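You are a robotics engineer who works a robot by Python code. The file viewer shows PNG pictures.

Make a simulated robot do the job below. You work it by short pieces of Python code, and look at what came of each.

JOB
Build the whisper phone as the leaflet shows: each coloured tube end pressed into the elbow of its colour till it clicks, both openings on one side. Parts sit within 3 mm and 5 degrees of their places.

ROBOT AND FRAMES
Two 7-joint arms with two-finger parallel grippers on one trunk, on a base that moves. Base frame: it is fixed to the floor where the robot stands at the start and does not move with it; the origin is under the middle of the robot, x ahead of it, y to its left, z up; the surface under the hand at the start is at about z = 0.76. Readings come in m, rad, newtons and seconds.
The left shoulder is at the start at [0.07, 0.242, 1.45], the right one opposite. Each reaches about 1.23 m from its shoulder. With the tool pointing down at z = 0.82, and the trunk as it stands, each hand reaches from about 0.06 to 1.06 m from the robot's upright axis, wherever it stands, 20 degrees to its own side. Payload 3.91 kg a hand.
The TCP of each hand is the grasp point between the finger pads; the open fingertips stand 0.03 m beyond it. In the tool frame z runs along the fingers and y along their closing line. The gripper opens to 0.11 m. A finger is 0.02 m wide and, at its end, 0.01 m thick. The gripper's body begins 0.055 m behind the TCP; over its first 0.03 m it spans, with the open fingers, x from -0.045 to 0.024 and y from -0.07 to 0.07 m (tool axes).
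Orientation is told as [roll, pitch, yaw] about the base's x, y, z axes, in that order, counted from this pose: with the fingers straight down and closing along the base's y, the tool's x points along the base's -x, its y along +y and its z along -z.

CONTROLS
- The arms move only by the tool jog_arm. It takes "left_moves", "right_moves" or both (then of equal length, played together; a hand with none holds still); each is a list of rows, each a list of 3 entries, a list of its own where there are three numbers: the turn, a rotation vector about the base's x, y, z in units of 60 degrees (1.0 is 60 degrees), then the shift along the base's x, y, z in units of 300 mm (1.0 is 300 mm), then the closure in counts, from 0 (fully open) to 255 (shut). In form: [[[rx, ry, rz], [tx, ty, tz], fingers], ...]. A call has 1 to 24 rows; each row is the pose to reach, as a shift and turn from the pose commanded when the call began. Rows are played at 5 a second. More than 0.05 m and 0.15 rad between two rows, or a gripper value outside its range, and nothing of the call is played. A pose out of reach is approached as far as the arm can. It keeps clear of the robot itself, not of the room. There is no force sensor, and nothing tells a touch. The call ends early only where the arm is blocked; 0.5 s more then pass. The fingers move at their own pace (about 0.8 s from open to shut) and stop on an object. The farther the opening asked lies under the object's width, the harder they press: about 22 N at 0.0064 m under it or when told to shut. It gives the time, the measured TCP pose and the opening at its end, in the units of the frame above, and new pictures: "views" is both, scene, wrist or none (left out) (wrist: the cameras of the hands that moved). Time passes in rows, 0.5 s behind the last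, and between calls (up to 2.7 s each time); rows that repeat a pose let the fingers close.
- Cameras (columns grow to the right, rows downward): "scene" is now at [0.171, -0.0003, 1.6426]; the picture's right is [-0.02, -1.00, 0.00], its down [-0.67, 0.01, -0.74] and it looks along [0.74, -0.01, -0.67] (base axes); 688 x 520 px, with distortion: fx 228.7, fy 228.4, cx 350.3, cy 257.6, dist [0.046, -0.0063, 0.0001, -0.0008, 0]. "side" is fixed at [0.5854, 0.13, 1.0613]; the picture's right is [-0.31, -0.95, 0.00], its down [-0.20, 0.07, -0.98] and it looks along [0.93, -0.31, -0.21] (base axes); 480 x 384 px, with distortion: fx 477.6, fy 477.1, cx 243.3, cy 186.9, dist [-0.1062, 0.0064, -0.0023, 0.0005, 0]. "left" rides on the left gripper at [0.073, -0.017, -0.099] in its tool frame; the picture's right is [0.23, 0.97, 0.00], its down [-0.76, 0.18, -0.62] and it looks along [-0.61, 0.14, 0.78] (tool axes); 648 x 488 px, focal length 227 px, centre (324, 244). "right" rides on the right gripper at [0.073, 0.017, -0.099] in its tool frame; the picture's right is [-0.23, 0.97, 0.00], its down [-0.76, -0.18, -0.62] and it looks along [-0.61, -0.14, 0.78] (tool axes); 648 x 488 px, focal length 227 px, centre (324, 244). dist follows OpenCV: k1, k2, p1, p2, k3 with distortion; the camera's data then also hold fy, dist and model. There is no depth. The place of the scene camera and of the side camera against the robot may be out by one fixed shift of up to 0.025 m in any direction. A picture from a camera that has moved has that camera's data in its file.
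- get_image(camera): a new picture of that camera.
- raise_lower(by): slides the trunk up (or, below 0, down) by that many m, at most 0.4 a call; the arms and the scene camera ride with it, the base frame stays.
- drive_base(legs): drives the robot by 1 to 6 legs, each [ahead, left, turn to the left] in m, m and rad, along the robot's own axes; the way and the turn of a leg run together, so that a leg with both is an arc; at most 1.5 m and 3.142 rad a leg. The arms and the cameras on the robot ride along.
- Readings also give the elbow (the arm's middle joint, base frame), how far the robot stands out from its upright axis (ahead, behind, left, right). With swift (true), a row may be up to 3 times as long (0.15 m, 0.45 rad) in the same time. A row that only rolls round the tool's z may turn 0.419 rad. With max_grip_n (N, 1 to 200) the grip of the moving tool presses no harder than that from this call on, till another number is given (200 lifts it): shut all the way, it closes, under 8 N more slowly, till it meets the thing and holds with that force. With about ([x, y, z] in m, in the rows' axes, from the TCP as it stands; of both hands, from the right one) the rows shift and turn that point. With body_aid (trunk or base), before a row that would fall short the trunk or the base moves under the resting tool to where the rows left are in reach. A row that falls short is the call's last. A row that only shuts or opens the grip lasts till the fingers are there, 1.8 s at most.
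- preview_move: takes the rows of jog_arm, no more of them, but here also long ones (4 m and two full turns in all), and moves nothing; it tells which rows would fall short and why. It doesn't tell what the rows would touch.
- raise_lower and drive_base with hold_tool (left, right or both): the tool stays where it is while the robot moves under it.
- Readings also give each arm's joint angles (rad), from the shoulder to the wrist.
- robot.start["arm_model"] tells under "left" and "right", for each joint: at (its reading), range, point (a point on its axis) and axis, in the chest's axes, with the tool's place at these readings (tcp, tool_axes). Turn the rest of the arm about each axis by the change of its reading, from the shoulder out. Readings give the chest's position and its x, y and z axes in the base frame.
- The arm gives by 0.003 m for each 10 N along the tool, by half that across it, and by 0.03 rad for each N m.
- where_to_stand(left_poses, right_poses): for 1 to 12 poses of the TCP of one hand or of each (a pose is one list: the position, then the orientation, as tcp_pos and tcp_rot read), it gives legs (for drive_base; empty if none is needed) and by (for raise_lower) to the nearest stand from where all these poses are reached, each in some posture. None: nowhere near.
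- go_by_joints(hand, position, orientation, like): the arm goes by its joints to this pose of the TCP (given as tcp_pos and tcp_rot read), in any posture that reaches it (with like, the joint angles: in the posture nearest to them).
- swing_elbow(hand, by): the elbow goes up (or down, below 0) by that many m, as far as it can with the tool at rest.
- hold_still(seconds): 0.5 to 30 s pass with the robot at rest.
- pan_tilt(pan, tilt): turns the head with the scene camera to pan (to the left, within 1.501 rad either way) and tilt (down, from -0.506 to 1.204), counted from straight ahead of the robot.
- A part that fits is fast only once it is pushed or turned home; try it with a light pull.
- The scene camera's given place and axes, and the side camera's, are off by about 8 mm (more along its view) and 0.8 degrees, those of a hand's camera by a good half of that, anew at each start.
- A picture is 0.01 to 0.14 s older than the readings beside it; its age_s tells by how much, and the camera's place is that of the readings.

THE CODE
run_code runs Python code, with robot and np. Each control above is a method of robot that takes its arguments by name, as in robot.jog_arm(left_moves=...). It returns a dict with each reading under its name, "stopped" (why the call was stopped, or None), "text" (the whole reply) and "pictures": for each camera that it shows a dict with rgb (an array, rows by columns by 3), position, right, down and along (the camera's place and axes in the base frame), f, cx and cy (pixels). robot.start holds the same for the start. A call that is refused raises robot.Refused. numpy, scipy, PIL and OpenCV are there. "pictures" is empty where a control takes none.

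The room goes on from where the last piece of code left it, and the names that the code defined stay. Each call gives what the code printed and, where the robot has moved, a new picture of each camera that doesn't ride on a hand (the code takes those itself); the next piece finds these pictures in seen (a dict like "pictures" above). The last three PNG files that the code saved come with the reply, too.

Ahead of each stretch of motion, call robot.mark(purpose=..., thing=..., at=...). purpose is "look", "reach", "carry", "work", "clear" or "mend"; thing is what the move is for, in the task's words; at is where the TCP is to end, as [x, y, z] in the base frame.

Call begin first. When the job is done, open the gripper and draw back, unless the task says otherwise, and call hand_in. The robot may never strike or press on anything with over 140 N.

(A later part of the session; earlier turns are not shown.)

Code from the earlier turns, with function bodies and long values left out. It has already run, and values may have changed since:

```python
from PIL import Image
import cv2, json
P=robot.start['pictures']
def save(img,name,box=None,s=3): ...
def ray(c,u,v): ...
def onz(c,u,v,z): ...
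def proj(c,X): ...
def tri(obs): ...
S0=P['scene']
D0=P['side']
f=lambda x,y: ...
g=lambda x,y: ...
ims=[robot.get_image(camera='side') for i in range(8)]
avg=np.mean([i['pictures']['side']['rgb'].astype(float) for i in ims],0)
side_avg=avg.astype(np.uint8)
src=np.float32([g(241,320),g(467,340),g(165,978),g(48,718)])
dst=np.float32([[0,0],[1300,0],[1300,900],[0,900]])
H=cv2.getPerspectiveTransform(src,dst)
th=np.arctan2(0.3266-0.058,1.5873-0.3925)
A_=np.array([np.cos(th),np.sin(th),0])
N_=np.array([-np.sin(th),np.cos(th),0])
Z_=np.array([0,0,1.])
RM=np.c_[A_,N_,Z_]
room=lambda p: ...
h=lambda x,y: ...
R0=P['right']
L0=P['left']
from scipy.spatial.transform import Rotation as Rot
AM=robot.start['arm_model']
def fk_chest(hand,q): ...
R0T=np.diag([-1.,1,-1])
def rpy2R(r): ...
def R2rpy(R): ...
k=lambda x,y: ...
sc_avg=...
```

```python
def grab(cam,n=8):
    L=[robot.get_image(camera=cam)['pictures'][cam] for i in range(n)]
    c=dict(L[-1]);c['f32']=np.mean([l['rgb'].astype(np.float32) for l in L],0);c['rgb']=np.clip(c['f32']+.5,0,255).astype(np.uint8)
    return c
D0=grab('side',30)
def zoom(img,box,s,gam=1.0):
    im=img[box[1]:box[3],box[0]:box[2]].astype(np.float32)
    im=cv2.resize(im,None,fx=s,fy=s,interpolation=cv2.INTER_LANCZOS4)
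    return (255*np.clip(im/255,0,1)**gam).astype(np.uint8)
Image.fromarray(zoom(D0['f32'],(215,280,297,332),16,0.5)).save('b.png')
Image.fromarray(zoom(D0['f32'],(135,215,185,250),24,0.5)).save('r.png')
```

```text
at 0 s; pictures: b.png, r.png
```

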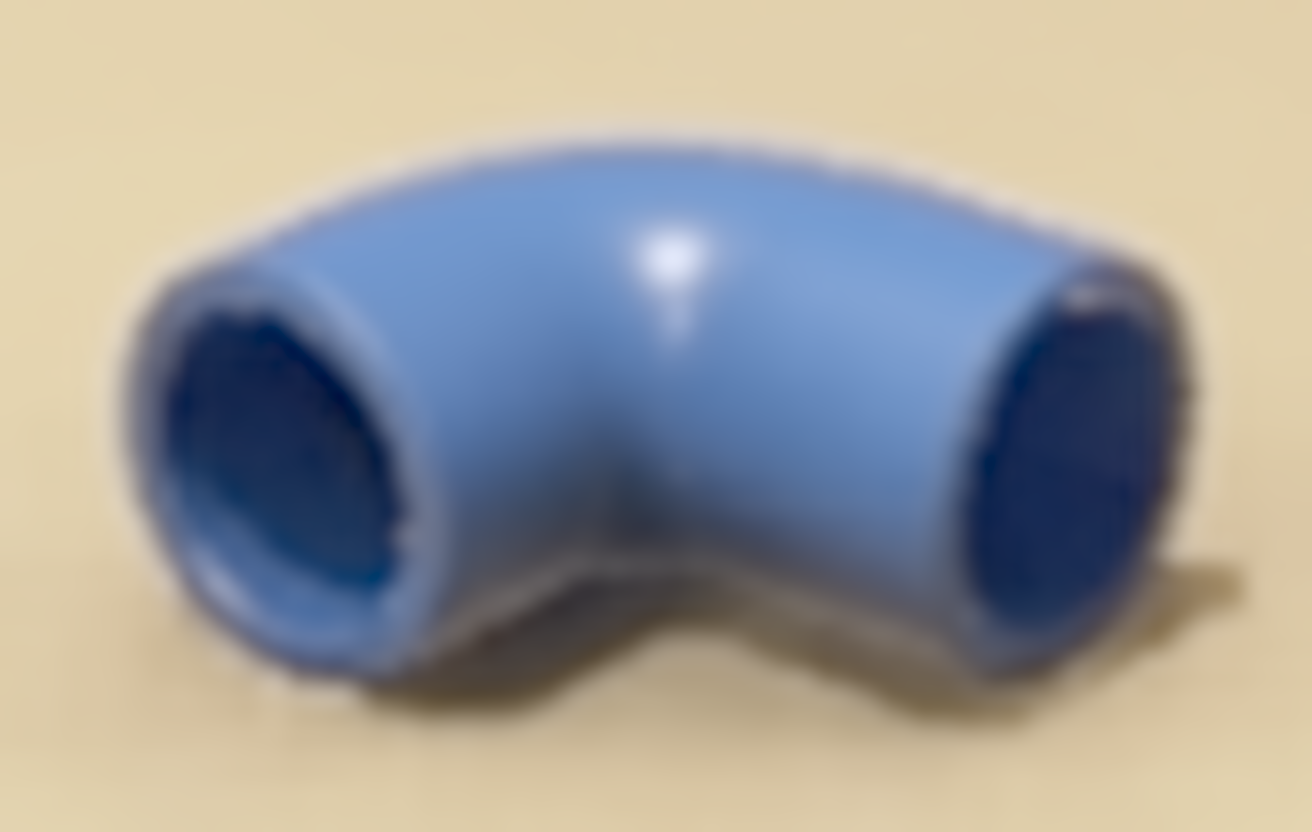

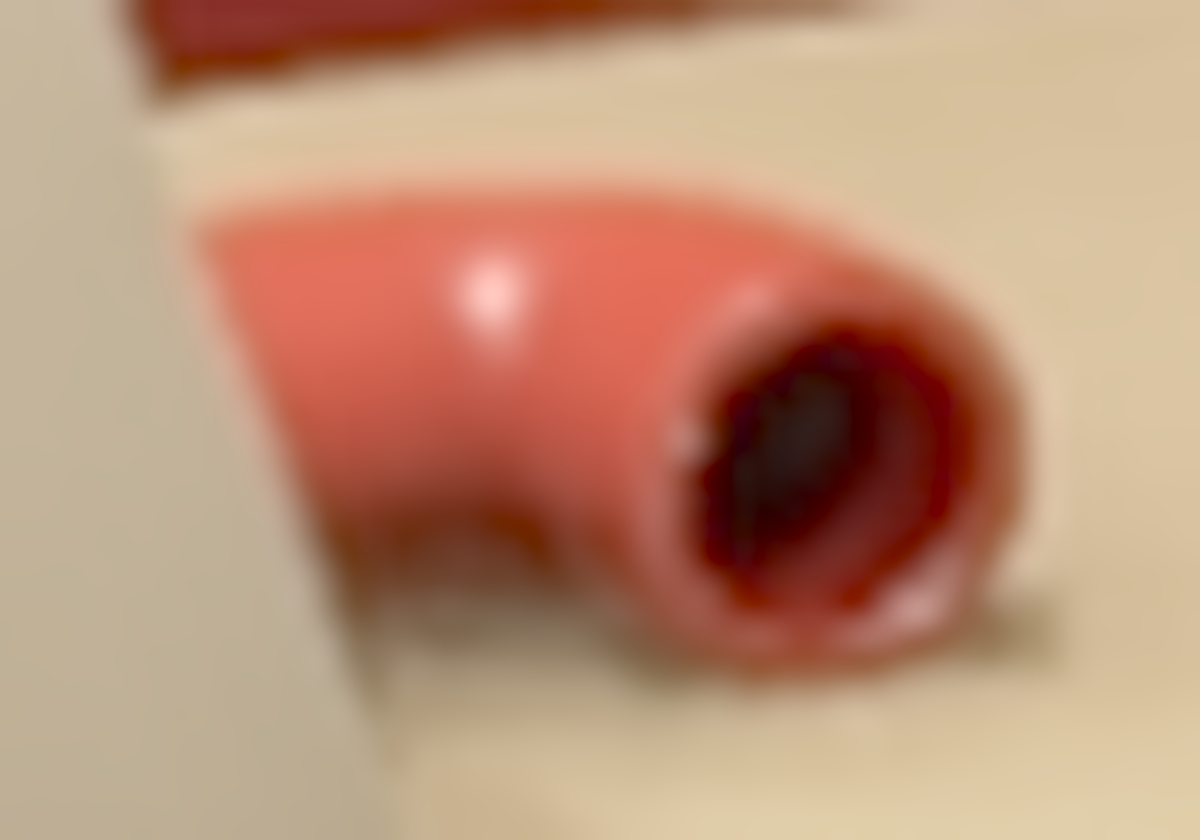

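```python
def rod(ax,t):
    x,y,z=ax;c=np.cos(t);s=np.sin(t);C=1-c
    return np.array([[c+x*x*C,x*y*C-z*s,x*z*C+y*s],[y*x*C+z*s,c+y*y*C,y*z*C-x*s],[z*x*C-y*s,z*y*C+x*s,c+z*z*C]])
MD={}
for hnd in('left','right'):
    m=AM[hnd];ax=np.array(m['axis']);ax/=np.linalg.norm(ax,axis=1)[:,None]
    U,_,Vt=np.linalg.svd(np.array(m['tool_axes']).T)
    MD[hnd]=dict(p=np.array(m['point']),ax=ax,at=np.array(m['at']),tcp=np.array(m['tcp']),R=U@Vt,rng=np.array(m['range']))
def fk_chest(hand,q):
    m=MD[hand];R=np.eye(3);t=np.zeros(3);pts=np.zeros((7,3));axs=np.zeros((7,3))
    for i in range(7):
        p=m['p'][i];pts[i]=R@p+t;axs[i]=R@m['ax'][i]
        Ri=rod(m['ax'][i],q[i]-m['at'][i]);t=R@(p-Ri@p)+t;R=R@Ri
    return R@m['tcp']+t,R@m['R'],pts,axs
def Rz(t): return rod((0,0,1),t)
def logR(R): return cv2.Rodrigues(R)[0].ravel()
def fk(hand,q,st):   # st=(a,n,heading,z) in room frame
    p,R,pts,axs=fk_chest(hand,q);C=Rz(st[2]);c=np.array([st[0],st[1],st[3]])+C@np.array([0.008,0.002,0])
    return C@p+c,C@R,pts@C.T+c,axs@C.T
def swivel(hand,pts):
    S,E,W=pts[1],pts[3],pts[5];u=(W-S)/np.linalg.norm(W-S)
    d=np.array([0,0,-1.]);d=d-u*(d@u);d/=np.linalg.norm(d);o=np.cross(u,d)*(1 if hand=='left' else -1)
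    e=E-S;return np.arctan2(e@o,e@d)
def ik(hand,p,R,st,q0,sw=None,it=60):
    q=np.array(q0,float);rng=MD[hand]['rng']
    for i in range(it):
        pp,RR,pts,axs=fk(hand,q,st)
        e=np.r_[p-pp,0.3*logR(R@RR.T)]
        J=np.r_[np.cross(axs,pp-pts).T,0.3*axs.T]
        if sw is not None:
            s0=swivel(hand,pts);Js=np.zeros(7)
            for j in range(4):
                d=pts+1e-4*np.cross(axs[j],pts-pts[j])*(np.arange(7)>j)[:,None]
                Js[j]=(swivel(hand,d)-s0)/1e-4
            e=np.r_[e,0.2*((sw-s0+np.pi)%(2*np.pi)-np.pi)];J=np.r_[J,[0.2*Js]]
        if np.linalg.norm(e)<2e-4: break
        dq=J.T@np.linalg.solve(J@J.T+1e-4*np.eye(len(e)),e)
        dq*=min(1,0.4/np.abs(dq).max())
        q=np.clip(q+dq,rng[:,0],rng[:,1])
    return q,np.linalg.norm(e)
def boxd(P,c,Rb,hs):
    d=np.abs((P-c)@Rb)-hs
    return np.linalg.norm(np.maximum(d,0),axis=1)+np.minimum(d.max(1),0)
def slab(a0,a1,nb,nt,zt):
    b=np.array([0,nb,0.76]);t=np.array([0,nt,zt]);u=(t-b);L=np.linalg.norm(u);u/=L
    c=(b+t)/2;c[0]=(a0+a1)/2;Rb=np.c_[[1,0,0],u,np.cross([1,0,0],u)]
    return c,Rb,np.array([(a1-a0)/2,L/2,0.004])
I3=np.eye(3)
OBS={'leaf':slab(1.166,1.615,-0.072,-0.225,1.027),'strut':slab(1.2,1.58,-0.26,-0.185,0.96),'blend':slab(0.49,0.93,-0.32,-0.475,1.027),
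 'wall':(np.array([1,-1.02,1.]),I3,np.array([3,.5,2])),'far':(np.array([2.195,0,1.]),I3,np.array([.5,3,2])),
 'handle':(np.array([1.67,0.11,1.02]),I3,np.array([.05,.09,.06])),'table':(np.array([1.01,-0.27,0.38]),I3,np.array([.615,.242,.38]))}
def spheres(p,R,pts,w=0.06):
    t=np.linspace(0,1,10)[:,None]
    up=pts[1]+(pts[3]-pts[1])*t;fo=pts[3]+(pts[5]-pts[3])*np.linspace(0,1,14)[:,None]
    loc=[(0,0,-0.14,0.042),(-0.01,0,-0.105,0.04),(-0.01,0.04,-0.085,0.035),(-0.01,-0.04,-0.085,0.035),(0.08,0,-0.105,0.028),(0.05,0,-0.13,0.02)]
    loc=np.array(loc)
    P=np.r_[up,fo,p+loc[:,:3]@R.T];r=np.r_[np.full(10,0.07),np.linspace(0.06,0.045,14),loc[:,3]]
    return P,r
def clear(hand,q,st):
    p,R,pts,_=fk(hand,q,st);P,r=spheres(p,R,pts)
    d={k:(boxd(P,*v)-r).min() for k,v in OBS.items()}
    k=min(d,key=d.get);return d[k],k
def Rtool(z,x):
    z=np.array(z,float);z/=np.linalg.norm(z);x=np.array(x,float);x-=z*(x@z);x/=np.linalg.norm(x);return np.c_[x,np.cross(z,x),z]
dirv=lambda d:np.array([np.cos(np.radians(d)),np.sin(np.radians(d)),0])
def margin(hand,q): 
    r=MD[hand]['rng'];return np.minimum(q-r[:,0],r[:,1]-q).min()
st0=(0,0,-th,1.449)
for hnd in MD: print(hnd,np.degrees(swivel(hnd,fk(hnd,MD[hnd]['at'],st0)[2])),clear(hnd,MD[hnd]['at'],st0))
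def scan(hand,p,R,st,sws=(30,50,70,90,110,130),q0=None):
    out=[];q=np.array(q0 if q0 is not None else MD['left']['at']*([1]*7 if hand=='left' else [1,1,1,1,1,1,1]))
    for s in sws:
        q2,e=ik(hand,np.array(p),R,st,q,np.radians(s))
        if e<2e-3: q=q2;c=clear(hand,q,st);out.append((s,round(c[0],3),c[1],round(margin(hand,q),2),np.round(q,2)))
    return out
DN=[0,0,-1]
for st in [(1.0,0.3,np.radians(-65),1.49),(1.1,0.3,np.radians(-90),1.49),(0.9,0.3,np.radians(-50),1.49)]:
    print(st)
    for nm,hand,p,R in [('Lred','left',(1.436,-.331,.795),Rtool(DN,dirv(180))),('Rred','right',(1.436,-.331,.795),Rtool(DN,dirv(180))),('Lyel','left',(1.38,-.435,.793),Rtool(DN,dirv(110))),('Ryel','right',(1.38,-.435,.793),Rtool(DN,dirv(130)))]:
        print(nm,[o[:4] for o in scan(hand,p,R,st)])
```

```text
left 60.606904625168966 (np.float64(0.296084086889394), 'table')
right 19.74239258430227 (np.float64(0.053631162971225), 'wall')
(1.0, 0.3, np.float64(-1.1344640137963142), 1.49)
Lred [(30, np.float64(-0.043), 'leaf', np.float64(0.43)), (50, np.float64(-0.046), 'leaf', np.float64(0.55)), (70, np.float64(-0.047), 'leaf', np.float64(0.71)), (90, np.float64(-0.03), 'leaf', np.float64(0.89)), (110, np.float64(-0.006), 'leaf', np.float64(0.5)), (130, np.float64(0.016), 'leaf', np.float64(0.16))]
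Rred [(30, np.float64(-0.053), 'leaf', np.float64(0.38)), (50, np.float64(-0.013), 'leaf', np.float64(0.47)), (70, np.float64(0.028), 'leaf', np.float64(0.51)), (90, np.float64(0.032), 'strut', np.float64(0.49)), (110, np.float64(0.032), 'strut', np.float64(0.42)), (130, np.float64(0.032), 'strut', np.float64(0.12))]
Lyel [(30, np.float64(-0.045), 'leaf', np.float64(0.5)), (50, np.float64(-0.041), 'leaf', np.float64(0.61)), (70, np.float64(-0.016), 'leaf', np.float64(0.67)), (90, np.float64(0.019), 'leaf', np.float64(0.67)), (110, np.float64(0.027), 'wall', np.float64(0.5)), (130, np.float64(0.027), 'wall', np.float64(0.17))]
Ryel [(30, np.float64(0.006), 'leaf', np.float64(0.43)), (50, np.float64(0.017), 'wall', np.float64(0.52)), (70, np.float64(0.017), 'wall', np.float64(0.57)), (90, np.float64(0.017), 'wall', np.float64(0.57)), (110, np.float64(0.017), 'wall', np.float64(0.48)), (130, np.float64(0.017), 'wall', np.float64(0.16))]
(1.1, 0.3, np.float64(-1.5707963267948966), 1.49)
Lred [(30, np.float64(-0.038), 'leaf', np.float64(0.38)), (50, np.float64(-0.087), 'handle', np.float64(0.5)), (70, np.float64(-0.084), 'far', np.float64(0.68)), (90, np.float64(-0.118), 'far', np.float64(0.59)), (110, np.float64(-0.11), 'far', np.float64(0.44)), (130, np.float64(-0.061), 'far', np.float64(0.16))]
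Rred [(30, np.float64(-0.045), 'leaf', np.float64(0.17)), (50, np.float64(-0.032), 'leaf', np.float64(0.21)), (70, np.float64(0.002), 'leaf', np.float64(0.22)), (90, np.float64(0.025), 'leaf', np.float64(0.18)), (110, np.float64(0.032), 'strut', np.float64(0.09))]
Lyel [(30, np.float64(-0.051), 'leaf', np.float64(0.42)), (50, np.float64(-0.049), 'leaf', np.float64(0.54)), (70, np.float64(-0.024), 'far', np.float64(0.7)), (90, np.float64(-0.046), 'far', np.float64(0.9)), (110, np.float64(-0.031), 'far', np.float64(0.59)), (130, np.float64(0.019), 'far', np.float64(0.19))]
Ryel [(30, np.float64(-0.023), 'leaf', np.float64(0.16)), (50, np.float64(0.01), 'leaf', np.float64(0.21)), (70, np.float64(0.017), 'wall', np.float64(0.23)), (90, np.float64(0.017), 'wall', np.float64(0.2)), (110, np.float64(0.017), 'wall', np.float64(0.14)), (130, np.float64(0.017), 'wall', np.float64(0.05))]
(0.9, 0.3, np.float64(-0.8726646259971648), 1.49)
Lred [(30, np.float64(-0.046), 'leaf', np.float64(0.47)), (50, np.float64(-0.051), 'leaf', np.float64(0.57)), (70, np.float64(-0.05), 'leaf', np.float64(0.63)), (90, np.float64(-0.034), 'leaf', np.float64(0.63)), (110, np.float64(-0.016), 'leaf', np.float64(0.49)), (130, np.float64(0.001), 'leaf', np.float64(0.17))]
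Rred [(30, np.float64(-0.037), 'leaf', np.float64(0.46)), (50, np.float64(0.003), 'leaf', np.float64(0.56)), (70, np.float64(0.032), 'strut', np.float64(0.62)), (90, np.float64(0.032), 'strut', np.float64(0.62)), (110, np.float64(0.032), 'strut', np.float64(0.49)), (130, np.float64(0.032), 'strut', np.float64(0.16))]
Lyel [(30, np.float64(-0.028), 'leaf', np.float64(0.26)), (50, np.float64(-0.018), 'leaf', np.float64(0.32)), (70, np.float64(-0.003), 'leaf', np.float64(0.35)), (90, np.float64(0.014), 'leaf', np.float64(0.35)), (110, np.float64(0.027), 'wall', np.float64(0.31)), (130, np.float64(0.027), 'wall', np.float64(0.14))]
Ryel [(30, np.float64(0.017), 'wall', np.float64(0.52)), (50, np.float64(0.017), 'wall', np.float64(0.63)), (70, np.float64(0.017), 'wall', np.float64(0.7)), (90, np.float64(0.017), 'wall', np.float64(0.71)), (110, np.float64(0.017), 'wall', np.float64(0.54)), (130, np.float64(0.017), 'wall', np.float64(0.2))]
at 0 s; pictures: none, as the robot has not moved
```

```python
def clearall(hand,q,st):
    p,R,pts,_=fk(hand,q,st);P,r=spheres(p,R,pts)
    return {k:round(float((boxd(P,*v)-r).min()),3) for k,v in OBS.items()}
def redpose(lean,roll):
    R=rod((1,0,0),np.radians(roll))@rod((0,1,0),np.radians(lean))@Rtool(DN,dirv(180))
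    return np.array([1.438,-.331,.778])-0.013*R[:,2],R
print(redpose(25,15)[1][:,2])
import itertools
for lean,roll in [(0,0),(0,15),(25,15),(25,20)]:
    res=[]
    p,R=redpose(lean,roll)
    for a,n,hd in itertools.product((0.9,1.0,1.1,1.2),(0.28,0.34),(-40,-55,-70,-85)):
        st=(a,n,np.radians(hd),1.49)
        for o in scan('left',p,R,st,(70,90,100,110,120)):
            c=clearall('left',o[4],st)
            res.append((min(c['leaf'],c['far'],c['handle']),a,n,hd,o[0],float(o[3]),c['leaf'],c['far']))
    for s in (90,110,120):
        r=sorted([x for x in res if x[4]==s],reverse=True)[:3]
        print(lean,roll,r)
```

```text
[-0.42261826  0.23456972 -0.8754261 ]
0 0 [(-0.031, 1.1, 0.28, -40, 90, 0.33, -0.031, 0.005), (-0.032, 1.2, 0.34, -40, 90, 0.12, -0.032, 0.001), (-0.032, 1.1, 0.34, -55, 90, 0.53, -0.032, -0.011)]
0 0 [(-0.006, 1.0, 0.34, -70, 110, 0.54, -0.006, 0.006), (-0.01, 0.9, 0.28, -70, 110, 0.61, -0.01, 0.045), (-0.01, 0.9, 0.28, -85, 110, 0.82, -0.01, 0.017)]
0 0 [(0.002, 0.9, 0.28, -85, 120, 0.52, 0.002, 0.025), (-0.0, 0.9, 0.34, -85, 120, 0.52, -0.0, 0.053), (-0.001, 1.0, 0.28, -55, 120, 0.29, -0.001, 0.031)]
0 15 [(-0.008, 1.2, 0.28, -40, 90, 0.13, -0.008, -0.004), (-0.008, 1.1, 0.34, -55, 90, 0.42, -0.008, 0.038), (-0.009, 1.0, 0.34, -70, 90, 0.68, -0.009, 0.042)]
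0 15 [(0.017, 1.0, 0.34, -70, 110, 0.55, 0.017, 0.043), (0.017, 0.9, 0.34, -85, 110, 0.76, 0.017, 0.078), (0.015, 0.9, 0.28, -85, 110, 0.79, 0.015, 0.044)]
0 15 [(0.033, 0.9, 0.28, -85, 120, 0.52, 0.033, 0.053), (0.032, 0.9, 0.28, -70, 120, 0.41, 0.032, 0.086), (0.029, 1.0, 0.34, -70, 120, 0.37, 0.029, 0.058)]
25 15 [(-0.025, 0.9, 0.34, -55, 90, 0.29, -0.025, 0.12), (-0.025, 0.9, 0.28, -55, 90, 0.66, -0.025, 0.127), (-0.026, 1.1, 0.34, -55, 90, 0.47, -0.026, 0.018)]
25 15 [(-0.004, 0.9, 0.28, -85, 110, 0.9, -0.004, 0.036), (-0.007, 1.0, 0.34, -70, 110, 0.61, -0.007, 0.027), (-0.007, 1.0, 0.28, -55, 110, 0.51, -0.007, 0.045)]
25 15 [(0.009, 0.9, 0.28, -85, 120, 0.63, 0.009, 0.039), (0.008, 1.0, 0.34, -70, 120, 0.42, 0.008, 0.036), (0.004, 0.9, 0.34, -85, 120, 0.62, 0.004, 0.076)]
25 20 [(-0.023, 1.1, 0.28, -55, 90, 0.57, -0.023, -0.023), (-0.024, 1.0, 0.28, -70, 90, 0.71, -0.024, 0.001), (-0.024, 0.9, 0.34, -70, 90, 0.59, -0.024, 0.127)]
25 20 [(0.003, 0.9, 0.34, -85, 110, 0.79, 0.003, 0.083), (0.003, 0.9, 0.28, -85, 110, 0.84, 0.003, 0.046), (-0.001, 1.0, 0.34, -70, 110, 0.61, -0.001, 0.044)]
25 20 [(0.02, 0.9, 0.28, -85, 120, 0.63, 0.02, 0.052), (0.014, 0.9, 0.34, -85, 120, 0.62, 0.014, 0.087), (0.011, 1.0, 0.28, -55, 120, 0.34, 0.011, 0.066)]
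at 0 s; pictures: none, as the robot has not moved
```

```python
for lean,roll in [(0,0),(-20,0),(0,6)]:
    res=[]
    R=rod((1,0,0),np.radians(roll))@rod((0,1,0),np.radians(lean))@Rtool(DN,dirv(90))
    p=np.array([1.38,-.435,.768])-0.025*R[:,2]
    for a,n,hd in itertools.product((0.7,0.8,0.9,1.0,1.1),(0.28,0.34),(-40,-55,-70,-85)):
        st=(a,n,np.radians(hd),1.49)
        for o in scan('left',p,R,st,(60,75,90,100,110,120)):
            c=clearall('left',o[4],st)
            res.append((min(c['leaf'],c['far'],c['handle']),a,n,hd,o[0],float(o[3]),c['leaf'],c['far'],c['wall']))
    for s in (60,75,90,110,120):
        r=sorted([x for x in res if x[4]==s],reverse=True)[:3]
        print(lean,roll,r)
print('right, red')
for lean,roll in [(0,0),(25,0),(0,10)]:
    res=[]
    p,R=redpose(lean,roll)
    for a,n,hd in itertools.product((0.7,0.8,0.9,1.0,1.1),(0.28,0.34),(-25,-40,-55,-70)):
        st=(a,n,np.radians(hd),1.49)
        for o in scan('right',p,R,st,(45,60,75,90)):
            c=clearall('right',o[4],st)
            res.append((min(c['leaf'],c['far'],c['handle']),a,n,hd,o[0],float(o[3]),c['leaf'],c['blend'],c['wall']))
    for s in (45,60,75,90):
        r=sorted([x for x in res if x[4]==s],reverse=True)[:3]
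        print(lean,roll,r)
```

```text
0 0 [(0.021, 0.7, 0.28, -55, 60, 0.11, 0.021, 0.245, 0.037), (0.006, 0.7, 0.34, -70, 60, 0.35, 0.006, 0.236, 0.036), (0.002, 0.9, 0.28, -40, 60, 0.11, 0.002, 0.24, 0.034)]
0 0 [(0.022, 0.7, 0.28, -55, 75, 0.11, 0.022, 0.24, 0.038), (0.009, 0.7, 0.34, -70, 75, 0.35, 0.009, 0.239, 0.038), (0.007, 0.9, 0.28, -40, 75, 0.12, 0.007, 0.246, 0.034)]
0 0 [(0.027, 1.1, 0.34, -70, 90, 0.62, 0.027, 0.036, 0.033), (0.023, 1.0, 0.28, -70, 90, 0.82, 0.023, 0.049, 0.034), (0.023, 0.7, 0.28, -55, 90, 0.11, 0.023, 0.235, 0.039)]
0 0 [(0.059, 0.9, 0.28, -85, 110, 0.71, 0.059, 0.08, 0.034), (0.055, 1.0, 0.28, -70, 110, 0.52, 0.056, 0.055, 0.038), (0.053, 0.9, 0.34, -85, 110, 0.7, 0.053, 0.119, 0.032)]
0 0 [(0.078, 0.9, 0.28, -85, 120, 0.47, 0.078, 0.092, 0.034), (0.069, 1.0, 0.34, -85, 120, 0.42, 0.076, 0.069, 0.034), (0.069, 1.0, 0.28, -70, 120, 0.34, 0.078, 0.069, 0.034)]
-20 0 [(0.001, 0.8, 0.34, -55, 60, 0.27, 0.001, 0.278, 0.034), (-0.015, 0.9, 0.34, -55, 60, 0.31, -0.015, 0.279, 0.033), (-0.017, 0.7, 0.28, -55, 60, 0.48, -0.017, 0.282, 0.036)]
-20 0 [(0.0, 0.8, 0.34, -55, 75, 0.27, 0.0, 0.278, 0.038), (-0.001, 1.1, 0.28, -85, 75, 0.51, -0.001, 0.005, 0.031), (-0.003, 0.9, 0.34, -55, 75, 0.32, -0.003, 0.281, 0.032)]
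-20 0 [(0.029, 1.1, 0.34, -85, 90, 0.66, 0.029, 0.034, 0.034), (0.027, 1.1, 0.28, -70, 90, 0.63, 0.027, 0.038, 0.037), (0.023, 1.0, 0.28, -85, 90, 0.66, 0.023, 0.045, 0.036)]
-20 0 [(0.064, 1.0, 0.34, -85, 110, 0.58, 0.064, 0.095, 0.031), (0.061, 0.9, 0.28, -85, 110, 0.65, 0.061, 0.11, 0.034), (0.059, 1.0, 0.28, -70, 110, 0.48, 0.059, 0.094, 0.036)]
-20 0 [(0.078, 1.1, 0.28, -70, 120, 0.27, 0.081, 0.078, 0.038), (0.078, 0.9, 0.28, -85, 120, 0.43, 0.078, 0.126, 0.035), (0.077, 1.0, 0.28, -85, 120, 0.37, 0.089, 0.077, 0.036)]
0 6 [(0.006, 1.0, 0.28, -40, 60, 0.03, 0.006, 0.244, 0.016), (0.0, 1.0, 0.34, -55, 60, 0.24, 0.0, 0.238, 0.019), (0.0, 0.8, 0.28, -55, 60, 0.44, 0.0, 0.242, 0.019)]
0 6 [(0.015, 0.8, 0.28, -55, 75, 0.46, 0.015, 0.238, 0.017), (0.014, 1.1, 0.34, -55, 75, 0.2, 0.014, 0.16, 0.015), (0.013, 1.1, 0.28, -40, 75, 0.01, 0.013, 0.175, 0.016)]
0 6 [(0.033, 1.1, 0.34, -70, 90, 0.58, 0.033, 0.06, 0.016), (0.033, 1.1, 0.28, -55, 90, 0.35, 0.033, 0.069, 0.015), (0.033, 1.0, 0.28, -70, 90, 0.78, 0.033, 0.066, 0.015)]
0 6 [(0.072, 1.0, 0.28, -70, 110, 0.52, 0.072, 0.072, 0.015), (0.069, 1.0, 0.34, -85, 110, 0.63, 0.072, 0.069, 0.016), (0.067, 0.9, 0.28, -85, 110, 0.7, 0.067, 0.095, 0.019)]
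0 6 [(0.09, 0.9, 0.28, -85, 120, 0.48, 0.09, 0.107, 0.015), (0.088, 1.0, 0.28, -70, 120, 0.35, 0.088, 0.088, 0.016), (0.083, 1.0, 0.34, -85, 120, 0.43, 0.084, 0.083, 0.019)]
right, red
0 0 [(0.022, 0.9, 0.28, -25, 45, 0.52, 0.022, 0.112, 0.107), (0.018, 0.8, 0.28, -25, 45, 0.58, 0.018, 0.135, 0.11), (0.014, 1.0, 0.28, -25, 45, 0.48, 0.014, 0.116, 0.112)]
0 0 [(0.054, 1.0, 0.28, -25, 60, 0.6, 0.054, 0.082, 0.109), (0.053, 0.9, 0.28, -25, 60, 0.63, 0.053, 0.087, 0.112), (0.045, 0.8, 0.28, -25, 60, 0.67, 0.045, 0.116, 0.113)]
0 0 [(0.067, 1.0, 0.28, -25, 75, 0.74, 0.067, 0.083, 0.059), (0.066, 0.9, 0.28, -25, 75, 0.76, 0.066, 0.093, 0.069), (0.063, 1.1, 0.28, -25, 75, 0.72, 0.063, 0.085, 0.074)]
0 0 [(0.068, 1.1, 0.28, -25, 90, 0.78, 0.068, 0.136, 0.017), (0.068, 1.1, 0.28, -40, 90, 0.89, 0.068, 0.141, 0.032), (0.068, 1.0, 0.28, -25, 90, 0.89, 0.068, 0.139, 0.016)]
25 0 [(-0.0, 0.9, 0.28, -25, 45, 0.17, -0.0, 0.162, 0.114), (-0.001, 0.8, 0.28, -25, 45, 0.28, -0.001, 0.219, 0.115), (-0.002, 1.0, 0.28, -25, 45, 0.11, -0.002, 0.144, 0.117)]
25 0 [(0.047, 1.0, 0.28, -25, 60, 0.21, 0.047, 0.121, 0.115), (0.044, 1.1, 0.28, -25, 60, 0.19, 0.044, 0.118, 0.113), (0.038, 1.1, 0.28, -40, 60, 0.21, 0.038, 0.131, 0.114)]
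25 0 [(0.071, 1.1, 0.28, -25, 75, 0.33, 0.071, 0.124, 0.064), (0.065, 1.0, 0.28, -25, 75, 0.35, 0.065, 0.133, 0.073), (0.061, 1.1, 0.28, -40, 75, 0.34, 0.061, 0.138, 0.086)]
25 0 [(0.073, 1.1, 0.28, -25, 90, 0.49, 0.073, 0.179, 0.021), (0.071, 1.0, 0.28, -25, 90, 0.5, 0.071, 0.182, 0.038), (0.068, 1.1, 0.28, -40, 90, 0.49, 0.068, 0.186, 0.047)]
0 10 [(0.035, 0.9, 0.28, -25, 45, 0.51, 0.035, 0.111, 0.095), (0.031, 0.8, 0.28, -25, 45, 0.57, 0.031, 0.135, 0.097), (0.031, 0.7, 0.28, -25, 45, 0.58, 0.031, 0.201, 0.093)]
0 10 [(0.07, 0.9, 0.28, -25, 60, 0.63, 0.07, 0.087, 0.097), (0.069, 1.0, 0.28, -25, 60, 0.6, 0.069, 0.081, 0.096), (0.062, 1.0, 0.28, -40, 60, 0.62, 0.062, 0.098, 0.097)]
0 10 [(0.095, 1.0, 0.28, -25, 75, 0.76, 0.095, 0.082, 0.059), (0.094, 0.9, 0.28, -25, 75, 0.78, 0.094, 0.094, 0.068), (0.091, 1.0, 0.28, -40, 75, 0.77, 0.091, 0.099, 0.079)]
0 10 [(0.101, 0.9, 0.28, -25, 90, 0.94, 0.101, 0.142, 0.034), (0.1, 1.0, 0.28, -25, 90, 0.93, 0.1, 0.136, 0.015), (0.098, 1.1, 0.28, -40, 90, 0.92, 0.098, 0.139, 0.033)]
at 0 s; pictures: none, as the robot has not moved
```

```python
def elbowgrasp(mouth,mdeg,lean,side,s=0.012,zc=0.778,back=0.017):
    m=dirv(mdeg);l=np.radians(lean)
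    z=np.array([0,0,-1.])*np.cos(l)+m*np.sin(l)
    R=Rtool(z,m*side);g=np.array([mouth[0],mouth[1],zc])-s*m
    return g-back*z,R
KP={'Rred':('right',*elbowgrasp((1.426,-.329),180,15,1)),
'Ltube':('left',np.array([1.077,-.45,.87]),Rtool(DN,dirv(90))),
'Lgreen':('left',np.array([1.055,-.148,.82]),Rtool(DN,dirv(90))),
'Lyel':('left',np.array([1.38,-.435,.793]),Rtool(DN,dirv(90))),
'Lblue':('left',*elbowgrasp((1.09,-.278),104,20,-1))}
def best(hand,p,R,st,sws):
    out={}
    for s in sws:
        b=None
        for q7 in (0,2,-2):
            q0=np.array([0.67,0.72,-0.85,1.78,0.95,-1.7,q7])
            q,e=ik(hand,p,R,st,q0,np.radians(s))
            if e<2e-3:
                c=clearall(hand,q,st);out[s]=(min(c['leaf'],c['blend']),min(c['far'],c['handle'],c['wall']),round(float(margin(hand,q)),2));break
    return out
for st in [(1.0,0.28,-70),(0.95,0.28,-70),(0.95,0.28,-62),(0.9,0.28,-60),(1.0,0.28,-60),(0.88,0.28,-85),(0.8,0.28,-75)]:
    print(st);s=(st[0],st[1],np.radians(st[2]),1.49)
    for kk,(hand,p,R) in KP.items(): print('  ',kk,best(hand,p,R,s,(30,60,80,95,110,120)))
```

```text
(1.0, 0.28, -70)
   Rred {30: (-0.042, 0.116, 0.2), 60: (0.004, 0.116, 0.27), 80: (0.027, 0.116, 0.27), 95: (0.036, 0.116, 0.24), 110: (0.04, 0.116, 0.19), 120: (0.041, 0.116, 0.15)}
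   Ltube {30: (-0.025, 0.02, 0.36), 60: (0.028, 0.02, 0.5), 80: (0.074, 0.02, 0.51), 95: (0.074, 0.02, 0.47), 110: (0.074, 0.02, 0.41), 120: (0.074, 0.02, 0.29)}
   Lgreen {30: (0.036, 0.13, 0.32), 60: (0.036, 0.04, 0.54), 80: (0.036, 0.093, 0.62), 95: (0.036, 0.133, 0.4), 110: (0.036, 0.181, 0.21), 120: (0.036, 0.225, 0.1)}
   Lyel {30: (-0.049, 0.035, 0.48), 60: (-0.037, 0.027, 0.65), 80: (0.0, 0.035, 0.82), 95: (0.031, 0.035, 0.79), 110: (0.059, 0.035, 0.52), 120: (0.075, 0.035, 0.34)}
   Lblue {30: (-0.046, 0.089, 0.2), 60: (-0.05, 0.089, 0.46), 80: (-0.016, 0.089, 0.62), 95: (0.014, 0.089, 0.57), 110: (0.037, 0.089, 0.36), 120: (0.049, 0.089, 0.21)}
(0.95, 0.28, -70)
   Rred {30: (-0.025, 0.116, 0.07), 60: (0.0, 0.116, 0.12), 80: (0.014, 0.116, 0.12), 95: (0.021, 0.116, 0.1), 110: (0.026, 0.116, 0.06), 120: (0.027, 0.116, 0.03)}
   Ltube {30: (-0.024, 0.02, 0.35), 60: (0.024, 0.02, 0.55), 80: (0.074, 0.02, 0.58), 95: (0.074, 0.02, 0.55), 110: (0.074, 0.02, 0.44), 120: (0.074, 0.02, 0.29)}
   Lgreen {30: (0.036, 0.164, 0.32), 60: (0.036, 0.058, 0.54), 80: (0.036, 0.085, 0.63), 95: (0.036, 0.135, 0.43), 110: (0.036, 0.179, 0.23), 120: (0.036, 0.221, 0.1)}
   Lyel {30: (-0.047, 0.035, 0.49), 60: (-0.035, 0.035, 0.66), 80: (-0.001, 0.035, 0.82), 95: (0.028, 0.035, 0.83), 110: (0.054, 0.035, 0.55), 120: (0.07, 0.035, 0.36)}
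   Lblue {30: (-0.041, 0.089, 0.18), 60: (-0.052, 0.089, 0.44), 80: (-0.022, 0.089, 0.66), 95: (0.009, 0.089, 0.61), 110: (0.033, 0.089, 0.38), 120: (0.046, 0.089, 0.23)}
(0.95, 0.28, -62)
   Rred {30: (-0.034, 0.116, 0.24), 60: (0.009, 0.116, 0.32), 80: (0.03, 0.116, 0.33), 95: (0.038, 0.116, 0.3), 110: (0.041, 0.116, 0.26), 120: (0.042, 0.116, 0.22)}
   Ltube {30: (-0.014, 0.02, 0.31), 60: (0.027, 0.02, 0.41), 80: (0.072, 0.02, 0.41), 95: (0.074, 0.02, 0.38), 110: (0.074, 0.02, 0.31), 120: (0.074, 0.02, 0.26)}
   Lgreen {30: (0.036, 0.182, 0.32), 60: (0.036, 0.071, 0.54), 80: (0.036, 0.088, 0.62), 95: (0.036, 0.142, 0.41), 110: (0.036, 0.182, 0.22), 120: (0.036, 0.221, 0.11)}
   Lyel {30: (-0.044, 0.035, 0.5), 60: (-0.03, 0.035, 0.65), 80: (-0.0, 0.035, 0.69), 95: (0.025, 0.035, 0.67), 110: (0.048, 0.035, 0.51), 120: (0.062, 0.035, 0.34)}
   Lblue {30: (-0.039, 0.089, 0.19), 60: (-0.046, 0.089, 0.44), 80: (-0.025, 0.089, 0.54), 95: (0.004, 0.089, 0.49), 110: (0.025, 0.089, 0.35), 120: (0.038, 0.089, 0.21)}
(0.9, 0.28, -60)
   Rred {30: (-0.02, 0.116, 0.16), 60: (0.006, 0.116, 0.22), 80: (0.02, 0.116, 0.22), 95: (0.026, 0.116, 0.21), 110: (0.03, 0.116, 0.17), 120: (0.031, 0.116, 0.14)}
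   Ltube {30: (-0.014, 0.02, 0.32), 60: (0.027, 0.02, 0.43), 80: (0.069, 0.02, 0.44), 95: (0.074, 0.02, 0.4), 110: (0.074, 0.02, 0.34), 120: (0.074, 0.02, 0.29)}
   Lgreen {30: (0.036, 0.229, 0.32), 60: (0.036, 0.099, 0.54), 80: (0.036, 0.102, 0.66), 95: (0.036, 0.152, 0.44), 110: (0.036, 0.186, 0.24), 120: (0.036, 0.222, 0.12)}
   Lyel {30: (-0.043, 0.035, 0.49), 60: (-0.026, 0.035, 0.63), 80: (0.0, 0.035, 0.66), 95: (0.022, 0.035, 0.65), 110: (0.042, 0.035, 0.52), 120: (0.056, 0.035, 0.35)}
   Lblue {30: (-0.042, 0.089, 0.18), 60: (-0.038, 0.089, 0.42), 80: (-0.028, 0.089, 0.56), 95: (-0.003, 0.089, 0.52), 110: (0.019, 0.089, 0.36), 120: (0.033, 0.089, 0.22)}
(1.0, 0.28, -60)
   Rred {30: (-0.052, 0.116, 0.29), 60: (0.016, 0.116, 0.43), 80: (0.043, 0.116, 0.49), 95: (0.05, 0.116, 0.47), 110: (0.052, 0.116, 0.41), 120: (0.052, 0.116, 0.27)}
   Ltube {30: (-0.012, 0.02, 0.23), 60: (0.032, 0.02, 0.31), 80: (0.074, 0.02, 0.3), 95: (0.074, 0.02, 0.26), 110: (0.074, 0.02, 0.2), 120: (0.074, 0.02, 0.14)}
   Lgreen {30: (0.036, 0.151, 0.32), 60: (0.036, 0.056, 0.54), 80: (0.036, 0.087, 0.55), 95: (0.036, 0.138, 0.38), 110: (0.036, 0.182, 0.21), 120: (0.036, 0.223, 0.1)}
   Lyel {30: (-0.045, 0.035, 0.45), 60: (-0.03, 0.035, 0.58), 80: (0.001, 0.035, 0.61), 95: (0.027, 0.035, 0.59), 110: (0.05, 0.035, 0.47), 120: (0.064, 0.035, 0.31)}
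   Lblue {30: (-0.04, 0.089, 0.21), 60: (-0.05, 0.089, 0.45), 80: (-0.022, 0.089, 0.43), 95: (0.006, 0.089, 0.38), 110: (0.026, 0.089, 0.3), 120: (0.038, 0.089, 0.19)}
(0.88, 0.28, -85)
   Rred {}
   Ltube {30: (-0.032, 0.02, 0.29), 60: (0.015, 0.02, 0.51), 80: (0.072, 0.02, 0.71), 95: (0.074, 0.02, 0.79), 110: (0.074, 0.02, 0.5), 120: (0.074, 0.02, 0.31)}
   Lgreen {30: (0.036, 0.21, 0.34), 60: (0.036, 0.076, 0.5), 80: (0.036, 0.084, 0.5), 95: (0.036, 0.133, 0.5), 110: (0.036, 0.172, 0.29), 120: (0.036, 0.212, 0.13)}
   Lyel {30: (-0.051, 0.035, 0.45), 60: (-0.038, 0.035, 0.64), 80: (-0.004, 0.035, 0.81), 95: (0.027, 0.035, 0.96), 110: (0.056, 0.035, 0.73), 120: (0.074, 0.035, 0.49)}
   Lblue {30: (-0.039, 0.089, 0.13), 60: (-0.05, 0.089, 0.41), 80: (-0.024, 0.089, 0.64), 95: (0.01, 0.089, 0.79), 110: (0.037, 0.089, 0.48), 120: (0.052, 0.089, 0.29)}
(0.8, 0.28, -75)
   Rred {}
   Ltube {30: (-0.019, 0.02, 0.32), 60: (0.017, 0.02, 0.53), 80: (0.065, 0.02, 0.72), 95: (0.074, 0.02, 0.77), 110: (0.074, 0.02, 0.5), 120: (0.074, 0.02, 0.32)}
   Lgreen {30: (0.036, 0.309, 0.33), 60: (0.036, 0.142, 0.54), 80: (0.036, 0.12, 0.55), 95: (0.036, 0.161, 0.55), 110: (0.036, 0.185, 0.32), 120: (0.036, 0.215, 0.16)}
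   Lyel {30: (-0.049, 0.035, 0.52), 60: (-0.03, 0.035, 0.68), 80: (-0.002, 0.035, 0.83), 95: (0.021, 0.035, 0.96), 110: (0.044, 0.035, 0.68), 120: (0.06, 0.035, 0.47)}
   Lblue {30: (-0.029, 0.089, 0.12), 60: (-0.042, 0.089, 0.38), 80: (-0.03, 0.089, 0.6), 95: (-0.004, 0.089, 0.77), 110: (0.021, 0.089, 0.48), 120: (0.037, 0.089, 0.3)}
at 0 s; pictures: none, as the robot has not moved
```

```python
def sol(hand,p,R,st,s,q7s=(0,2,-2),q0=None):
    L=[]
    seeds=[np.array([0.67,0.72,-0.85,1.78,0.95,-1.7,q7]) for q7 in q7s] if q0 is None else [q0]
    for q_ in seeds:
        q,e=ik(hand,np.array(p),R,st,q_,np.radians(s))
        if e<2e-3: return q
    return None
for z in (1.45,1.49):
  for st in [(1.03,0.28,-65),(1.06,0.28,-68),(1.08,0.3,-65),(1.1,0.28,-70)]:
    print(st,z);s=(st[0],st[1],np.radians(st[2]),z)
    for kk in ('Rred','Lyel','Lblue','Ltube'):
        hand,p,R=KP[kk];print('  ',kk,best(hand,p,R,s,(80,95,110,120)))
ST=(1.06,0.28,np.radians(-68),1.49)
for kk,sw in (('Rred',90),('Ltube',110),('Lgreen',100),('Lyel',115),('Lblue',115)):
    hand,p,R=KP[kk];q=sol(hand,p,R,ST,sw);pts=fk(hand,q,ST)[2];print(kk,np.round(q,2),np.round(pts[[1,3,5]],2).tolist())
```

```text
(1.03, 0.28, -65) 1.45
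   Rred {80: (0.044, 0.116, 0.48), 95: (0.052, 0.116, 0.45), 110: (0.054, 0.116, 0.39), 120: (0.053, 0.116, 0.28)}
   Lyel {80: (-0.008, 0.028, 0.73), 95: (0.024, 0.027, 0.71), 110: (0.054, 0.035, 0.48), 120: (0.07, 0.035, 0.32)}
   Lblue {80: (-0.023, 0.089, 0.5), 95: (0.008, 0.089, 0.45), 110: (0.033, 0.089, 0.35), 120: (0.045, 0.089, 0.22)}
   Ltube {80: (0.069, 0.02, 0.38), 95: (0.074, 0.02, 0.34), 110: (0.074, 0.02, 0.28), 120: (0.074, 0.02, 0.22)}
(1.06, 0.28, -68) 1.45
   Rred {80: (0.043, 0.116, 0.48), 95: (0.052, 0.116, 0.45), 110: (0.054, 0.116, 0.39), 120: (0.054, 0.116, 0.27)}
   Lyel {80: (-0.006, 0.007, 0.76), 95: (0.028, -0.0, 0.74), 110: (0.06, 0.012, 0.48), 120: (0.077, 0.03, 0.32)}
   Lblue {80: (-0.019, 0.089, 0.51), 95: (0.014, 0.089, 0.46), 110: (0.038, 0.089, 0.35), 120: (0.05, 0.089, 0.22)}
   Ltube {80: (0.072, 0.02, 0.4), 95: (0.074, 0.02, 0.36), 110: (0.074, 0.02, 0.29), 120: (0.074, 0.02, 0.24)}
(1.08, 0.3, -65) 1.45
   Rred {80: (0.043, 0.116, 0.52), 95: (0.052, 0.116, 0.55), 110: (0.055, 0.113, 0.43), 120: (0.054, 0.115, 0.28)}
   Lyel {80: (-0.005, 0.019, 0.65), 95: (0.025, 0.013, 0.63), 110: (0.054, 0.026, 0.47), 120: (0.07, 0.035, 0.31)}
   Lblue {80: (-0.021, 0.089, 0.4), 95: (0.008, 0.089, 0.35), 110: (0.031, 0.089, 0.27), 120: (0.042, 0.089, 0.2)}
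   Ltube {80: (0.071, 0.02, 0.28), 95: (0.074, 0.02, 0.24), 110: (0.074, 0.02, 0.18), 120: (0.074, 0.02, 0.13)}
(1.1, 0.28, -70) 1.45
   Rred {80: (0.044, 0.116, 0.52), 95: (0.053, 0.116, 0.48), 110: (0.055, 0.108, 0.4), 120: (0.055, 0.109, 0.26)}
   Lyel {80: (-0.002, -0.022, 0.77), 95: (0.033, -0.027, 0.73), 110: (0.066, -0.013, 0.47), 120: (0.083, 0.008, 0.31)}
   Lblue {80: (-0.014, 0.089, 0.48), 95: (0.02, 0.089, 0.43), 110: (0.043, 0.089, 0.34), 120: (0.054, 0.089, 0.22)}
   Ltube {80: (0.074, 0.02, 0.37), 95: (0.074, 0.02, 0.34), 110: (0.074, 0.02, 0.27), 120: (0.074, 0.02, 0.21)}
(1.03, 0.28, -65) 1.49
   Rred {80: (0.04, 0.116, 0.45), 95: (0.048, 0.116, 0.42), 110: (0.051, 0.116, 0.36), 120: (0.051, 0.116, 0.26)}
   Lyel {80: (0.002, 0.035, 0.69), 95: (0.031, 0.035, 0.68), 110: (0.057, 0.035, 0.48), 120: (0.073, 0.035, 0.31)}
   Lblue {80: (-0.017, 0.089, 0.48), 95: (0.012, 0.089, 0.42), 110: (0.034, 0.089, 0.33), 120: (0.046, 0.089, 0.19)}
   Ltube {80: (0.074, 0.02, 0.36), 95: (0.074, 0.02, 0.32), 110: (0.074, 0.02, 0.26), 120: (0.074, 0.02, 0.2)}
(1.06, 0.28, -68) 1.49
   Rred {80: (0.04, 0.116, 0.45), 95: (0.048, 0.116, 0.42), 110: (0.051, 0.116, 0.36), 120: (0.051, 0.116, 0.25)}
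   Lyel {80: (0.004, 0.024, 0.73), 95: (0.035, 0.018, 0.71), 110: (0.063, 0.029, 0.48), 120: (0.079, 0.035, 0.31)}
   Lblue {80: (-0.011, 0.089, 0.49), 95: (0.017, 0.089, 0.43), 110: (0.039, 0.089, 0.33), 120: (0.05, 0.089, 0.19)}
   Ltube {80: (0.074, 0.02, 0.37), 95: (0.074, 0.02, 0.34), 110: (0.074, 0.02, 0.27), 120: (0.074, 0.02, 0.21)}
(1.08, 0.3, -65) 1.49
   Rred {80: (0.04, 0.116, 0.55), 95: (0.049, 0.116, 0.52), 110: (0.052, 0.116, 0.42), 120: (0.052, 0.116, 0.26)}
   Lyel {80: (0.004, 0.035, 0.61), 95: (0.032, 0.033, 0.59), 110: (0.058, 0.035, 0.46), 120: (0.072, 0.035, 0.3)}
   Lblue {80: (-0.015, 0.089, 0.38), 95: (0.011, 0.089, 0.32), 110: (0.031, 0.089, 0.25), 120: (0.042, 0.089, 0.18)}
   Ltube {80: (0.074, 0.02, 0.25), 95: (0.074, 0.02, 0.22), 110: (0.074, 0.02, 0.16), 120: (0.074, 0.02, 0.1)}
(1.1, 0.28, -70) 1.49
   Rred {80: (0.041, 0.116, 0.49), 95: (0.05, 0.116, 0.46), 110: (0.053, 0.116, 0.39), 120: (0.053, 0.116, 0.24)}
   Lyel {80: (0.007, -0.005, 0.73), 95: (0.039, -0.01, 0.71), 110: (0.069, 0.004, 0.47), 120: (0.085, 0.023, 0.3)}
   Lblue {80: (-0.006, 0.089, 0.46), 95: (0.022, 0.089, 0.41), 110: (0.043, 0.089, 0.32), 120: (0.053, 0.089, 0.19)}
   Ltube {80: (0.074, 0.02, 0.35), 95: (0.074, 0.02, 0.31), 110: (0.074, 0.02, 0.25), 120: (0.074, 0.02, 0.19)}
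Rred [ 1.06  0.03 -1.87  1.08  1.24 -1.35  0.02] [[0.86, 0.13, 1.49], [1.06, -0.3, 1.22], [1.49, -0.33, 0.98]]
Ltube [ 1.32 -0.13 -2.16  1.19  1.53 -0.97  1.02] [[1.31, 0.31, 1.49], [1.41, -0.2, 1.34], [1.08, -0.45, 1.06]]
Lgreen [ 1.2   0.01 -2.25  1.79  0.99 -1.04  1.68] [[1.31, 0.31, 1.49], [1.48, -0.16, 1.28], [1.06, -0.15, 1.01]]
Lyel [ 1.27  0.23 -2.17  1.19  1.51 -0.85  0.69] [[1.31, 0.31, 1.49], [1.59, -0.12, 1.31], [1.38, -0.44, 0.98]]
Lblue [ 1.28 -0.08 -2.31  1.32  1.85 -0.92 -1.99] [[1.31, 0.31, 1.49], [1.43, -0.19, 1.31], [1.11, -0.36, 0.97]]
at 0 s; pictures: none, as the robot has not moved
```

```python
def leanpose(g,camdeg,lean,back):
    # hand from above; lean>0: wrist leans to the camera's side
    x=dirv(camdeg);l=np.radians(lean);z=np.array([0,0,-1.])*np.cos(l)-x*np.sin(l)
    return np.array(g)-back*z,Rtool(z,x)
H=np.array([1.13,-0.05,0.90]) # socket mouth
def holder(H,fdeg,lean):
    f_=dirv(fdeg);l=np.radians(lean);z=f_*np.cos(l)+Z_*np.sin(l)
    return H-0.014*Z_-0.017*z,Rtool(z,Z_)
KP={'red camwall':('right',*leanpose((1.472,-.30,.778),-85,10,0.017)),
'red camleaf':('right',*leanpose((1.472,-.30,.778),95,-20,0.017)),
'red -a':('right',*leanpose((1.438,-.331,.778),185,0,0.017)),
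'tube':('right',*leanpose((1.077,-.45,.865),90,12,0)),
'green':('right',*leanpose((1.055,-.148,.82),-140,0,0)),
'yel':('right',*leanpose((1.38,-.435,.793),90,0,0)),
'blue':('right',*leanpose((1.093,-.29,.778),104,0,0.017)),
'hover':('right',*leanpose(H+[0,0,0.165],190,0,0)),
'final':('right',H+[0,0,0.09]-0.017*dirv(5),Rtool(dirv(5),DN)),
'hold':('left',*holder(H,-85,25))}
def best(hand,p,R,st,sws):
    out={}
    for s in sws:
        bb=None
        for q5,q6,q7 in ((0.95,-1.7,0),(0.95,-1.7,2),(0.95,-1.7,-2),(-1,1,0),(-1,1,2),(-1,1,-2),(1,1,2),(1,1,-2)):
            q0=np.array([0.67,0.72,-0.85,1.78,q5,q6,q7])
            q,e=ik(hand,p,R,st,q0,np.radians(s),it=30)
            if e<2e-3:
                c=clearall(hand,q,st);bb=(min(c['leaf'],c['blend'],c['strut']),min(c['far'],c['handle'],c['wall']),round(float(margin(hand,q)),2))
                if bb[2]>0.15:break
        if bb: out[s]=bb
    return out
for st in [(0.85,0.30,-35),(0.92,0.30,-38),(0.8,0.30,-28),(0.95,0.30,-48)]:
    print(st);s=(st[0],st[1],np.radians(st[2]),1.45)
    for kk,(hand,p,R) in KP.items(): print('  ',kk,best(hand,p,R,s,(30,45,60,75,90)))
```

```text
(0.85, 0.3, -35)
   red camwall {30: (-0.03, 0.092, 0.42), 45: (-0.001, 0.092, 0.51), 60: (0.032, 0.092, 0.62), 75: (0.045, 0.092, 0.74), 90: (0.045, 0.092, 0.82)}
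   red camleaf {30: (-0.026, 0.104, 0.38), 45: (0.008, 0.104, 0.48), 60: (0.03, 0.104, 0.59), 75: (0.03, 0.104, 0.71), 90: (0.03, 0.105, 0.8)}
   red -a {30: (-0.017, 0.115, 0.43), 45: (0.008, 0.115, 0.51), 60: (0.031, 0.115, 0.61), 75: (0.031, 0.108, 0.73), 90: (0.031, 0.083, 0.87)}
   tube {30: (0.071, 0.042, 0.3), 45: (0.058, 0.042, 0.37), 60: (0.049, 0.042, 0.47), 75: (0.045, 0.042, 0.6), 90: (0.048, 0.041, 0.68)}
   green {30: (0.043, 0.293, 0.27), 45: (0.043, 0.286, 0.36), 60: (0.043, 0.188, 0.38), 75: (0.043, 0.105, 0.38), 90: (0.043, 0.041, 0.38)}
   yel {30: (0.048, 0.035, 0.44), 45: (0.075, 0.035, 0.52), 60: (0.088, 0.035, 0.62), 75: (0.089, 0.035, 0.74), 90: (0.105, 0.035, 0.87)}
   blue {30: (0.058, 0.176, 0.29), 45: (0.058, 0.176, 0.39), 60: (0.058, 0.176, 0.51), 75: (0.058, 0.11, 0.62), 90: (0.058, 0.048, 0.62)}
   hover {60: (0.069, 0.084, 0.07), 75: (0.127, 0.023, 0.07), 90: (0.146, -0.009, 0.07)}
   final {30: (0.128, 0.386, 0.23), 45: (0.128, 0.377, 0.24), 60: (0.128, 0.267, 0.23), 75: (0.128, 0.167, 0.23), 90: (0.117, 0.087, 0.23)}
   hold {30: (0.096, 0.42, 0.36), 45: (0.096, 0.334, 0.5), 60: (0.096, 0.263, 0.62), 75: (0.096, 0.21, 0.54), 90: (0.096, 0.169, 0.3)}
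(0.92, 0.3, -38)
   red camwall {30: (-0.024, 0.092, 0.36), 45: (0.002, 0.092, 0.46), 60: (0.037, 0.092, 0.59), 75: (0.045, 0.092, 0.73), 90: (0.045, 0.079, 0.88)}
   red camleaf {30: (-0.02, 0.104, 0.33), 45: (0.011, 0.104, 0.44), 60: (0.03, 0.104, 0.57), 75: (0.03, 0.104, 0.71), 90: (0.03, 0.084, 0.85)}
   red -a {30: (-0.014, 0.115, 0.39), 45: (0.01, 0.115, 0.47), 60: (0.031, 0.115, 0.58), 75: (0.031, 0.094, 0.72), 90: (0.031, 0.064, 0.86)}
   tube {30: (0.072, 0.042, 0.3), 45: (0.066, 0.042, 0.38), 60: (0.057, 0.042, 0.48), 75: (0.051, 0.042, 0.61), 90: (0.053, 0.042, 0.63)}
   green {30: (0.043, 0.293, 0.29), 45: (0.043, 0.293, 0.32), 60: (0.043, 0.236, 0.32), 75: (0.043, 0.144, 0.32), 90: (0.043, 0.069, 0.32)}
   yel {30: (0.045, 0.035, 0.4), 45: (0.074, 0.035, 0.49), 60: (0.082, 0.035, 0.6), 75: (0.08, 0.035, 0.72), 90: (0.105, 0.035, 0.87)}
   blue {30: (0.058, 0.176, 0.29), 45: (0.058, 0.176, 0.39), 60: (0.058, 0.176, 0.51), 75: (0.058, 0.144, 0.56), 90: (0.058, 0.075, 0.56)}
   hover {}
   final {30: (0.128, 0.386, 0.21), 45: (0.128, 0.386, 0.21), 60: (0.128, 0.376, 0.21), 75: (0.128, 0.266, 0.2), 90: (0.128, 0.167, 0.21)}
   hold {30: (0.096, 0.31, 0.57), 45: (0.096, 0.234, 0.71), 60: (0.096, 0.177, 0.62), 75: (0.096, 0.138, 0.37), 90: (0.096, 0.076, 0.16)}
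(0.8, 0.3, -28)
   red camwall {30: (-0.029, 0.092, 0.44), 45: (0.001, 0.092, 0.52), 60: (0.032, 0.092, 0.63), 75: (0.045, 0.092, 0.75), 90: (0.045, 0.092, 0.87)}
   red camleaf {30: (-0.023, 0.104, 0.41), 45: (0.01, 0.104, 0.5), 60: (0.03, 0.104, 0.6), 75: (0.03, 0.104, 0.72), 90: (0.03, 0.105, 0.83)}
   red -a {30: (-0.016, 0.115, 0.44), 45: (0.01, 0.115, 0.52), 60: (0.031, 0.115, 0.62), 75: (0.031, 0.109, 0.74), 90: (0.031, 0.086, 0.87)}
   tube {30: (0.067, 0.042, 0.29), 45: (0.054, 0.042, 0.36), 60: (0.046, 0.042, 0.47), 75: (0.041, 0.042, 0.6), 90: (0.046, 0.027, 0.69)}
   green {30: (0.043, 0.293, 0.27), 45: (0.043, 0.262, 0.36), 60: (0.043, 0.167, 0.39), 75: (0.043, 0.087, 0.39), 90: (0.043, 0.027, 0.39)}
   yel {30: (0.052, 0.035, 0.46), 45: (0.078, 0.035, 0.53), 60: (0.087, 0.035, 0.63), 75: (0.089, 0.035, 0.75), 90: (0.105, 0.035, 0.88)}
   blue {30: (0.058, 0.176, 0.29), 45: (0.058, 0.176, 0.39), 60: (0.058, 0.169, 0.51), 75: (0.058, 0.094, 0.63), 90: (0.058, 0.034, 0.63)}
   hover {60: (0.063, 0.075, 0.1), 75: (0.127, 0.017, 0.1), 90: (0.146, -0.013, 0.1)}
   final {30: (0.128, 0.386, 0.25), 45: (0.128, 0.334, 0.25), 60: (0.128, 0.226, 0.25), 75: (0.116, 0.133, 0.25), 90: (0.103, 0.059, 0.25)}
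   hold {30: (0.096, 0.44, 0.03), 45: (0.096, 0.422, 0.5), 60: (0.096, 0.344, 0.45), 75: (0.096, 0.283, 0.54), 90: (0.096, 0.241, 0.36)}
(0.95, 0.3, -48)
   red camwall {30: (-0.034, 0.092, 0.38), 45: (-0.009, 0.092, 0.47), 60: (0.026, 0.092, 0.59), 75: (0.045, 0.092, 0.72), 90: (0.045, 0.092, 0.72)}
   red camleaf {30: (-0.033, 0.104, 0.34), 45: (-0.001, 0.104, 0.44), 60: (0.03, 0.104, 0.57), 75: (0.03, 0.104, 0.7), 90: (0.03, 0.105, 0.7)}
   red -a {30: (-0.024, 0.115, 0.4), 45: (0.0, 0.115, 0.48), 60: (0.03, 0.115, 0.59), 75: (0.031, 0.115, 0.72), 90: (0.031, 0.086, 0.79)}
   tube {30: (0.072, 0.042, 0.31), 45: (0.068, 0.042, 0.38), 60: (0.059, 0.042, 0.49), 75: (0.054, 0.042, 0.62), 90: (0.055, 0.042, 0.67)}
   green {30: (0.043, 0.293, 0.28), 45: (0.043, 0.293, 0.35), 60: (0.043, 0.254, 0.35), 75: (0.043, 0.163, 0.35), 90: (0.043, 0.089, 0.35)}
   yel {30: (0.037, 0.035, 0.42), 45: (0.065, 0.035, 0.5), 60: (0.092, 0.035, 0.61), 75: (0.095, 0.035, 0.73), 90: (0.105, 0.035, 0.87)}
   blue {30: (0.058, 0.176, 0.29), 45: (0.058, 0.176, 0.39), 60: (0.058, 0.176, 0.51), 75: (0.058, 0.159, 0.6), 90: (0.058, 0.091, 0.6)}
   hover {60: (0.094, 0.116, 0.0), 75: (0.132, 0.049, 0.0), 90: (0.147, 0.01, 0.0)}
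   final {30: (0.128, 0.386, 0.22), 45: (0.128, 0.386, 0.22), 60: (0.128, 0.386, 0.22), 75: (0.128, 0.284, 0.22), 90: (0.128, 0.185, 0.22)}
   hold {30: (0.096, 0.23, 0.73), 45: (0.096, 0.165, 0.73), 60: (0.096, 0.122, 0.58), 75: (0.096, 0.051, 0.33), 90: (0.096, 0.038, 0.12)}
at 0 s; pictures: none, as the robot has not moved
```

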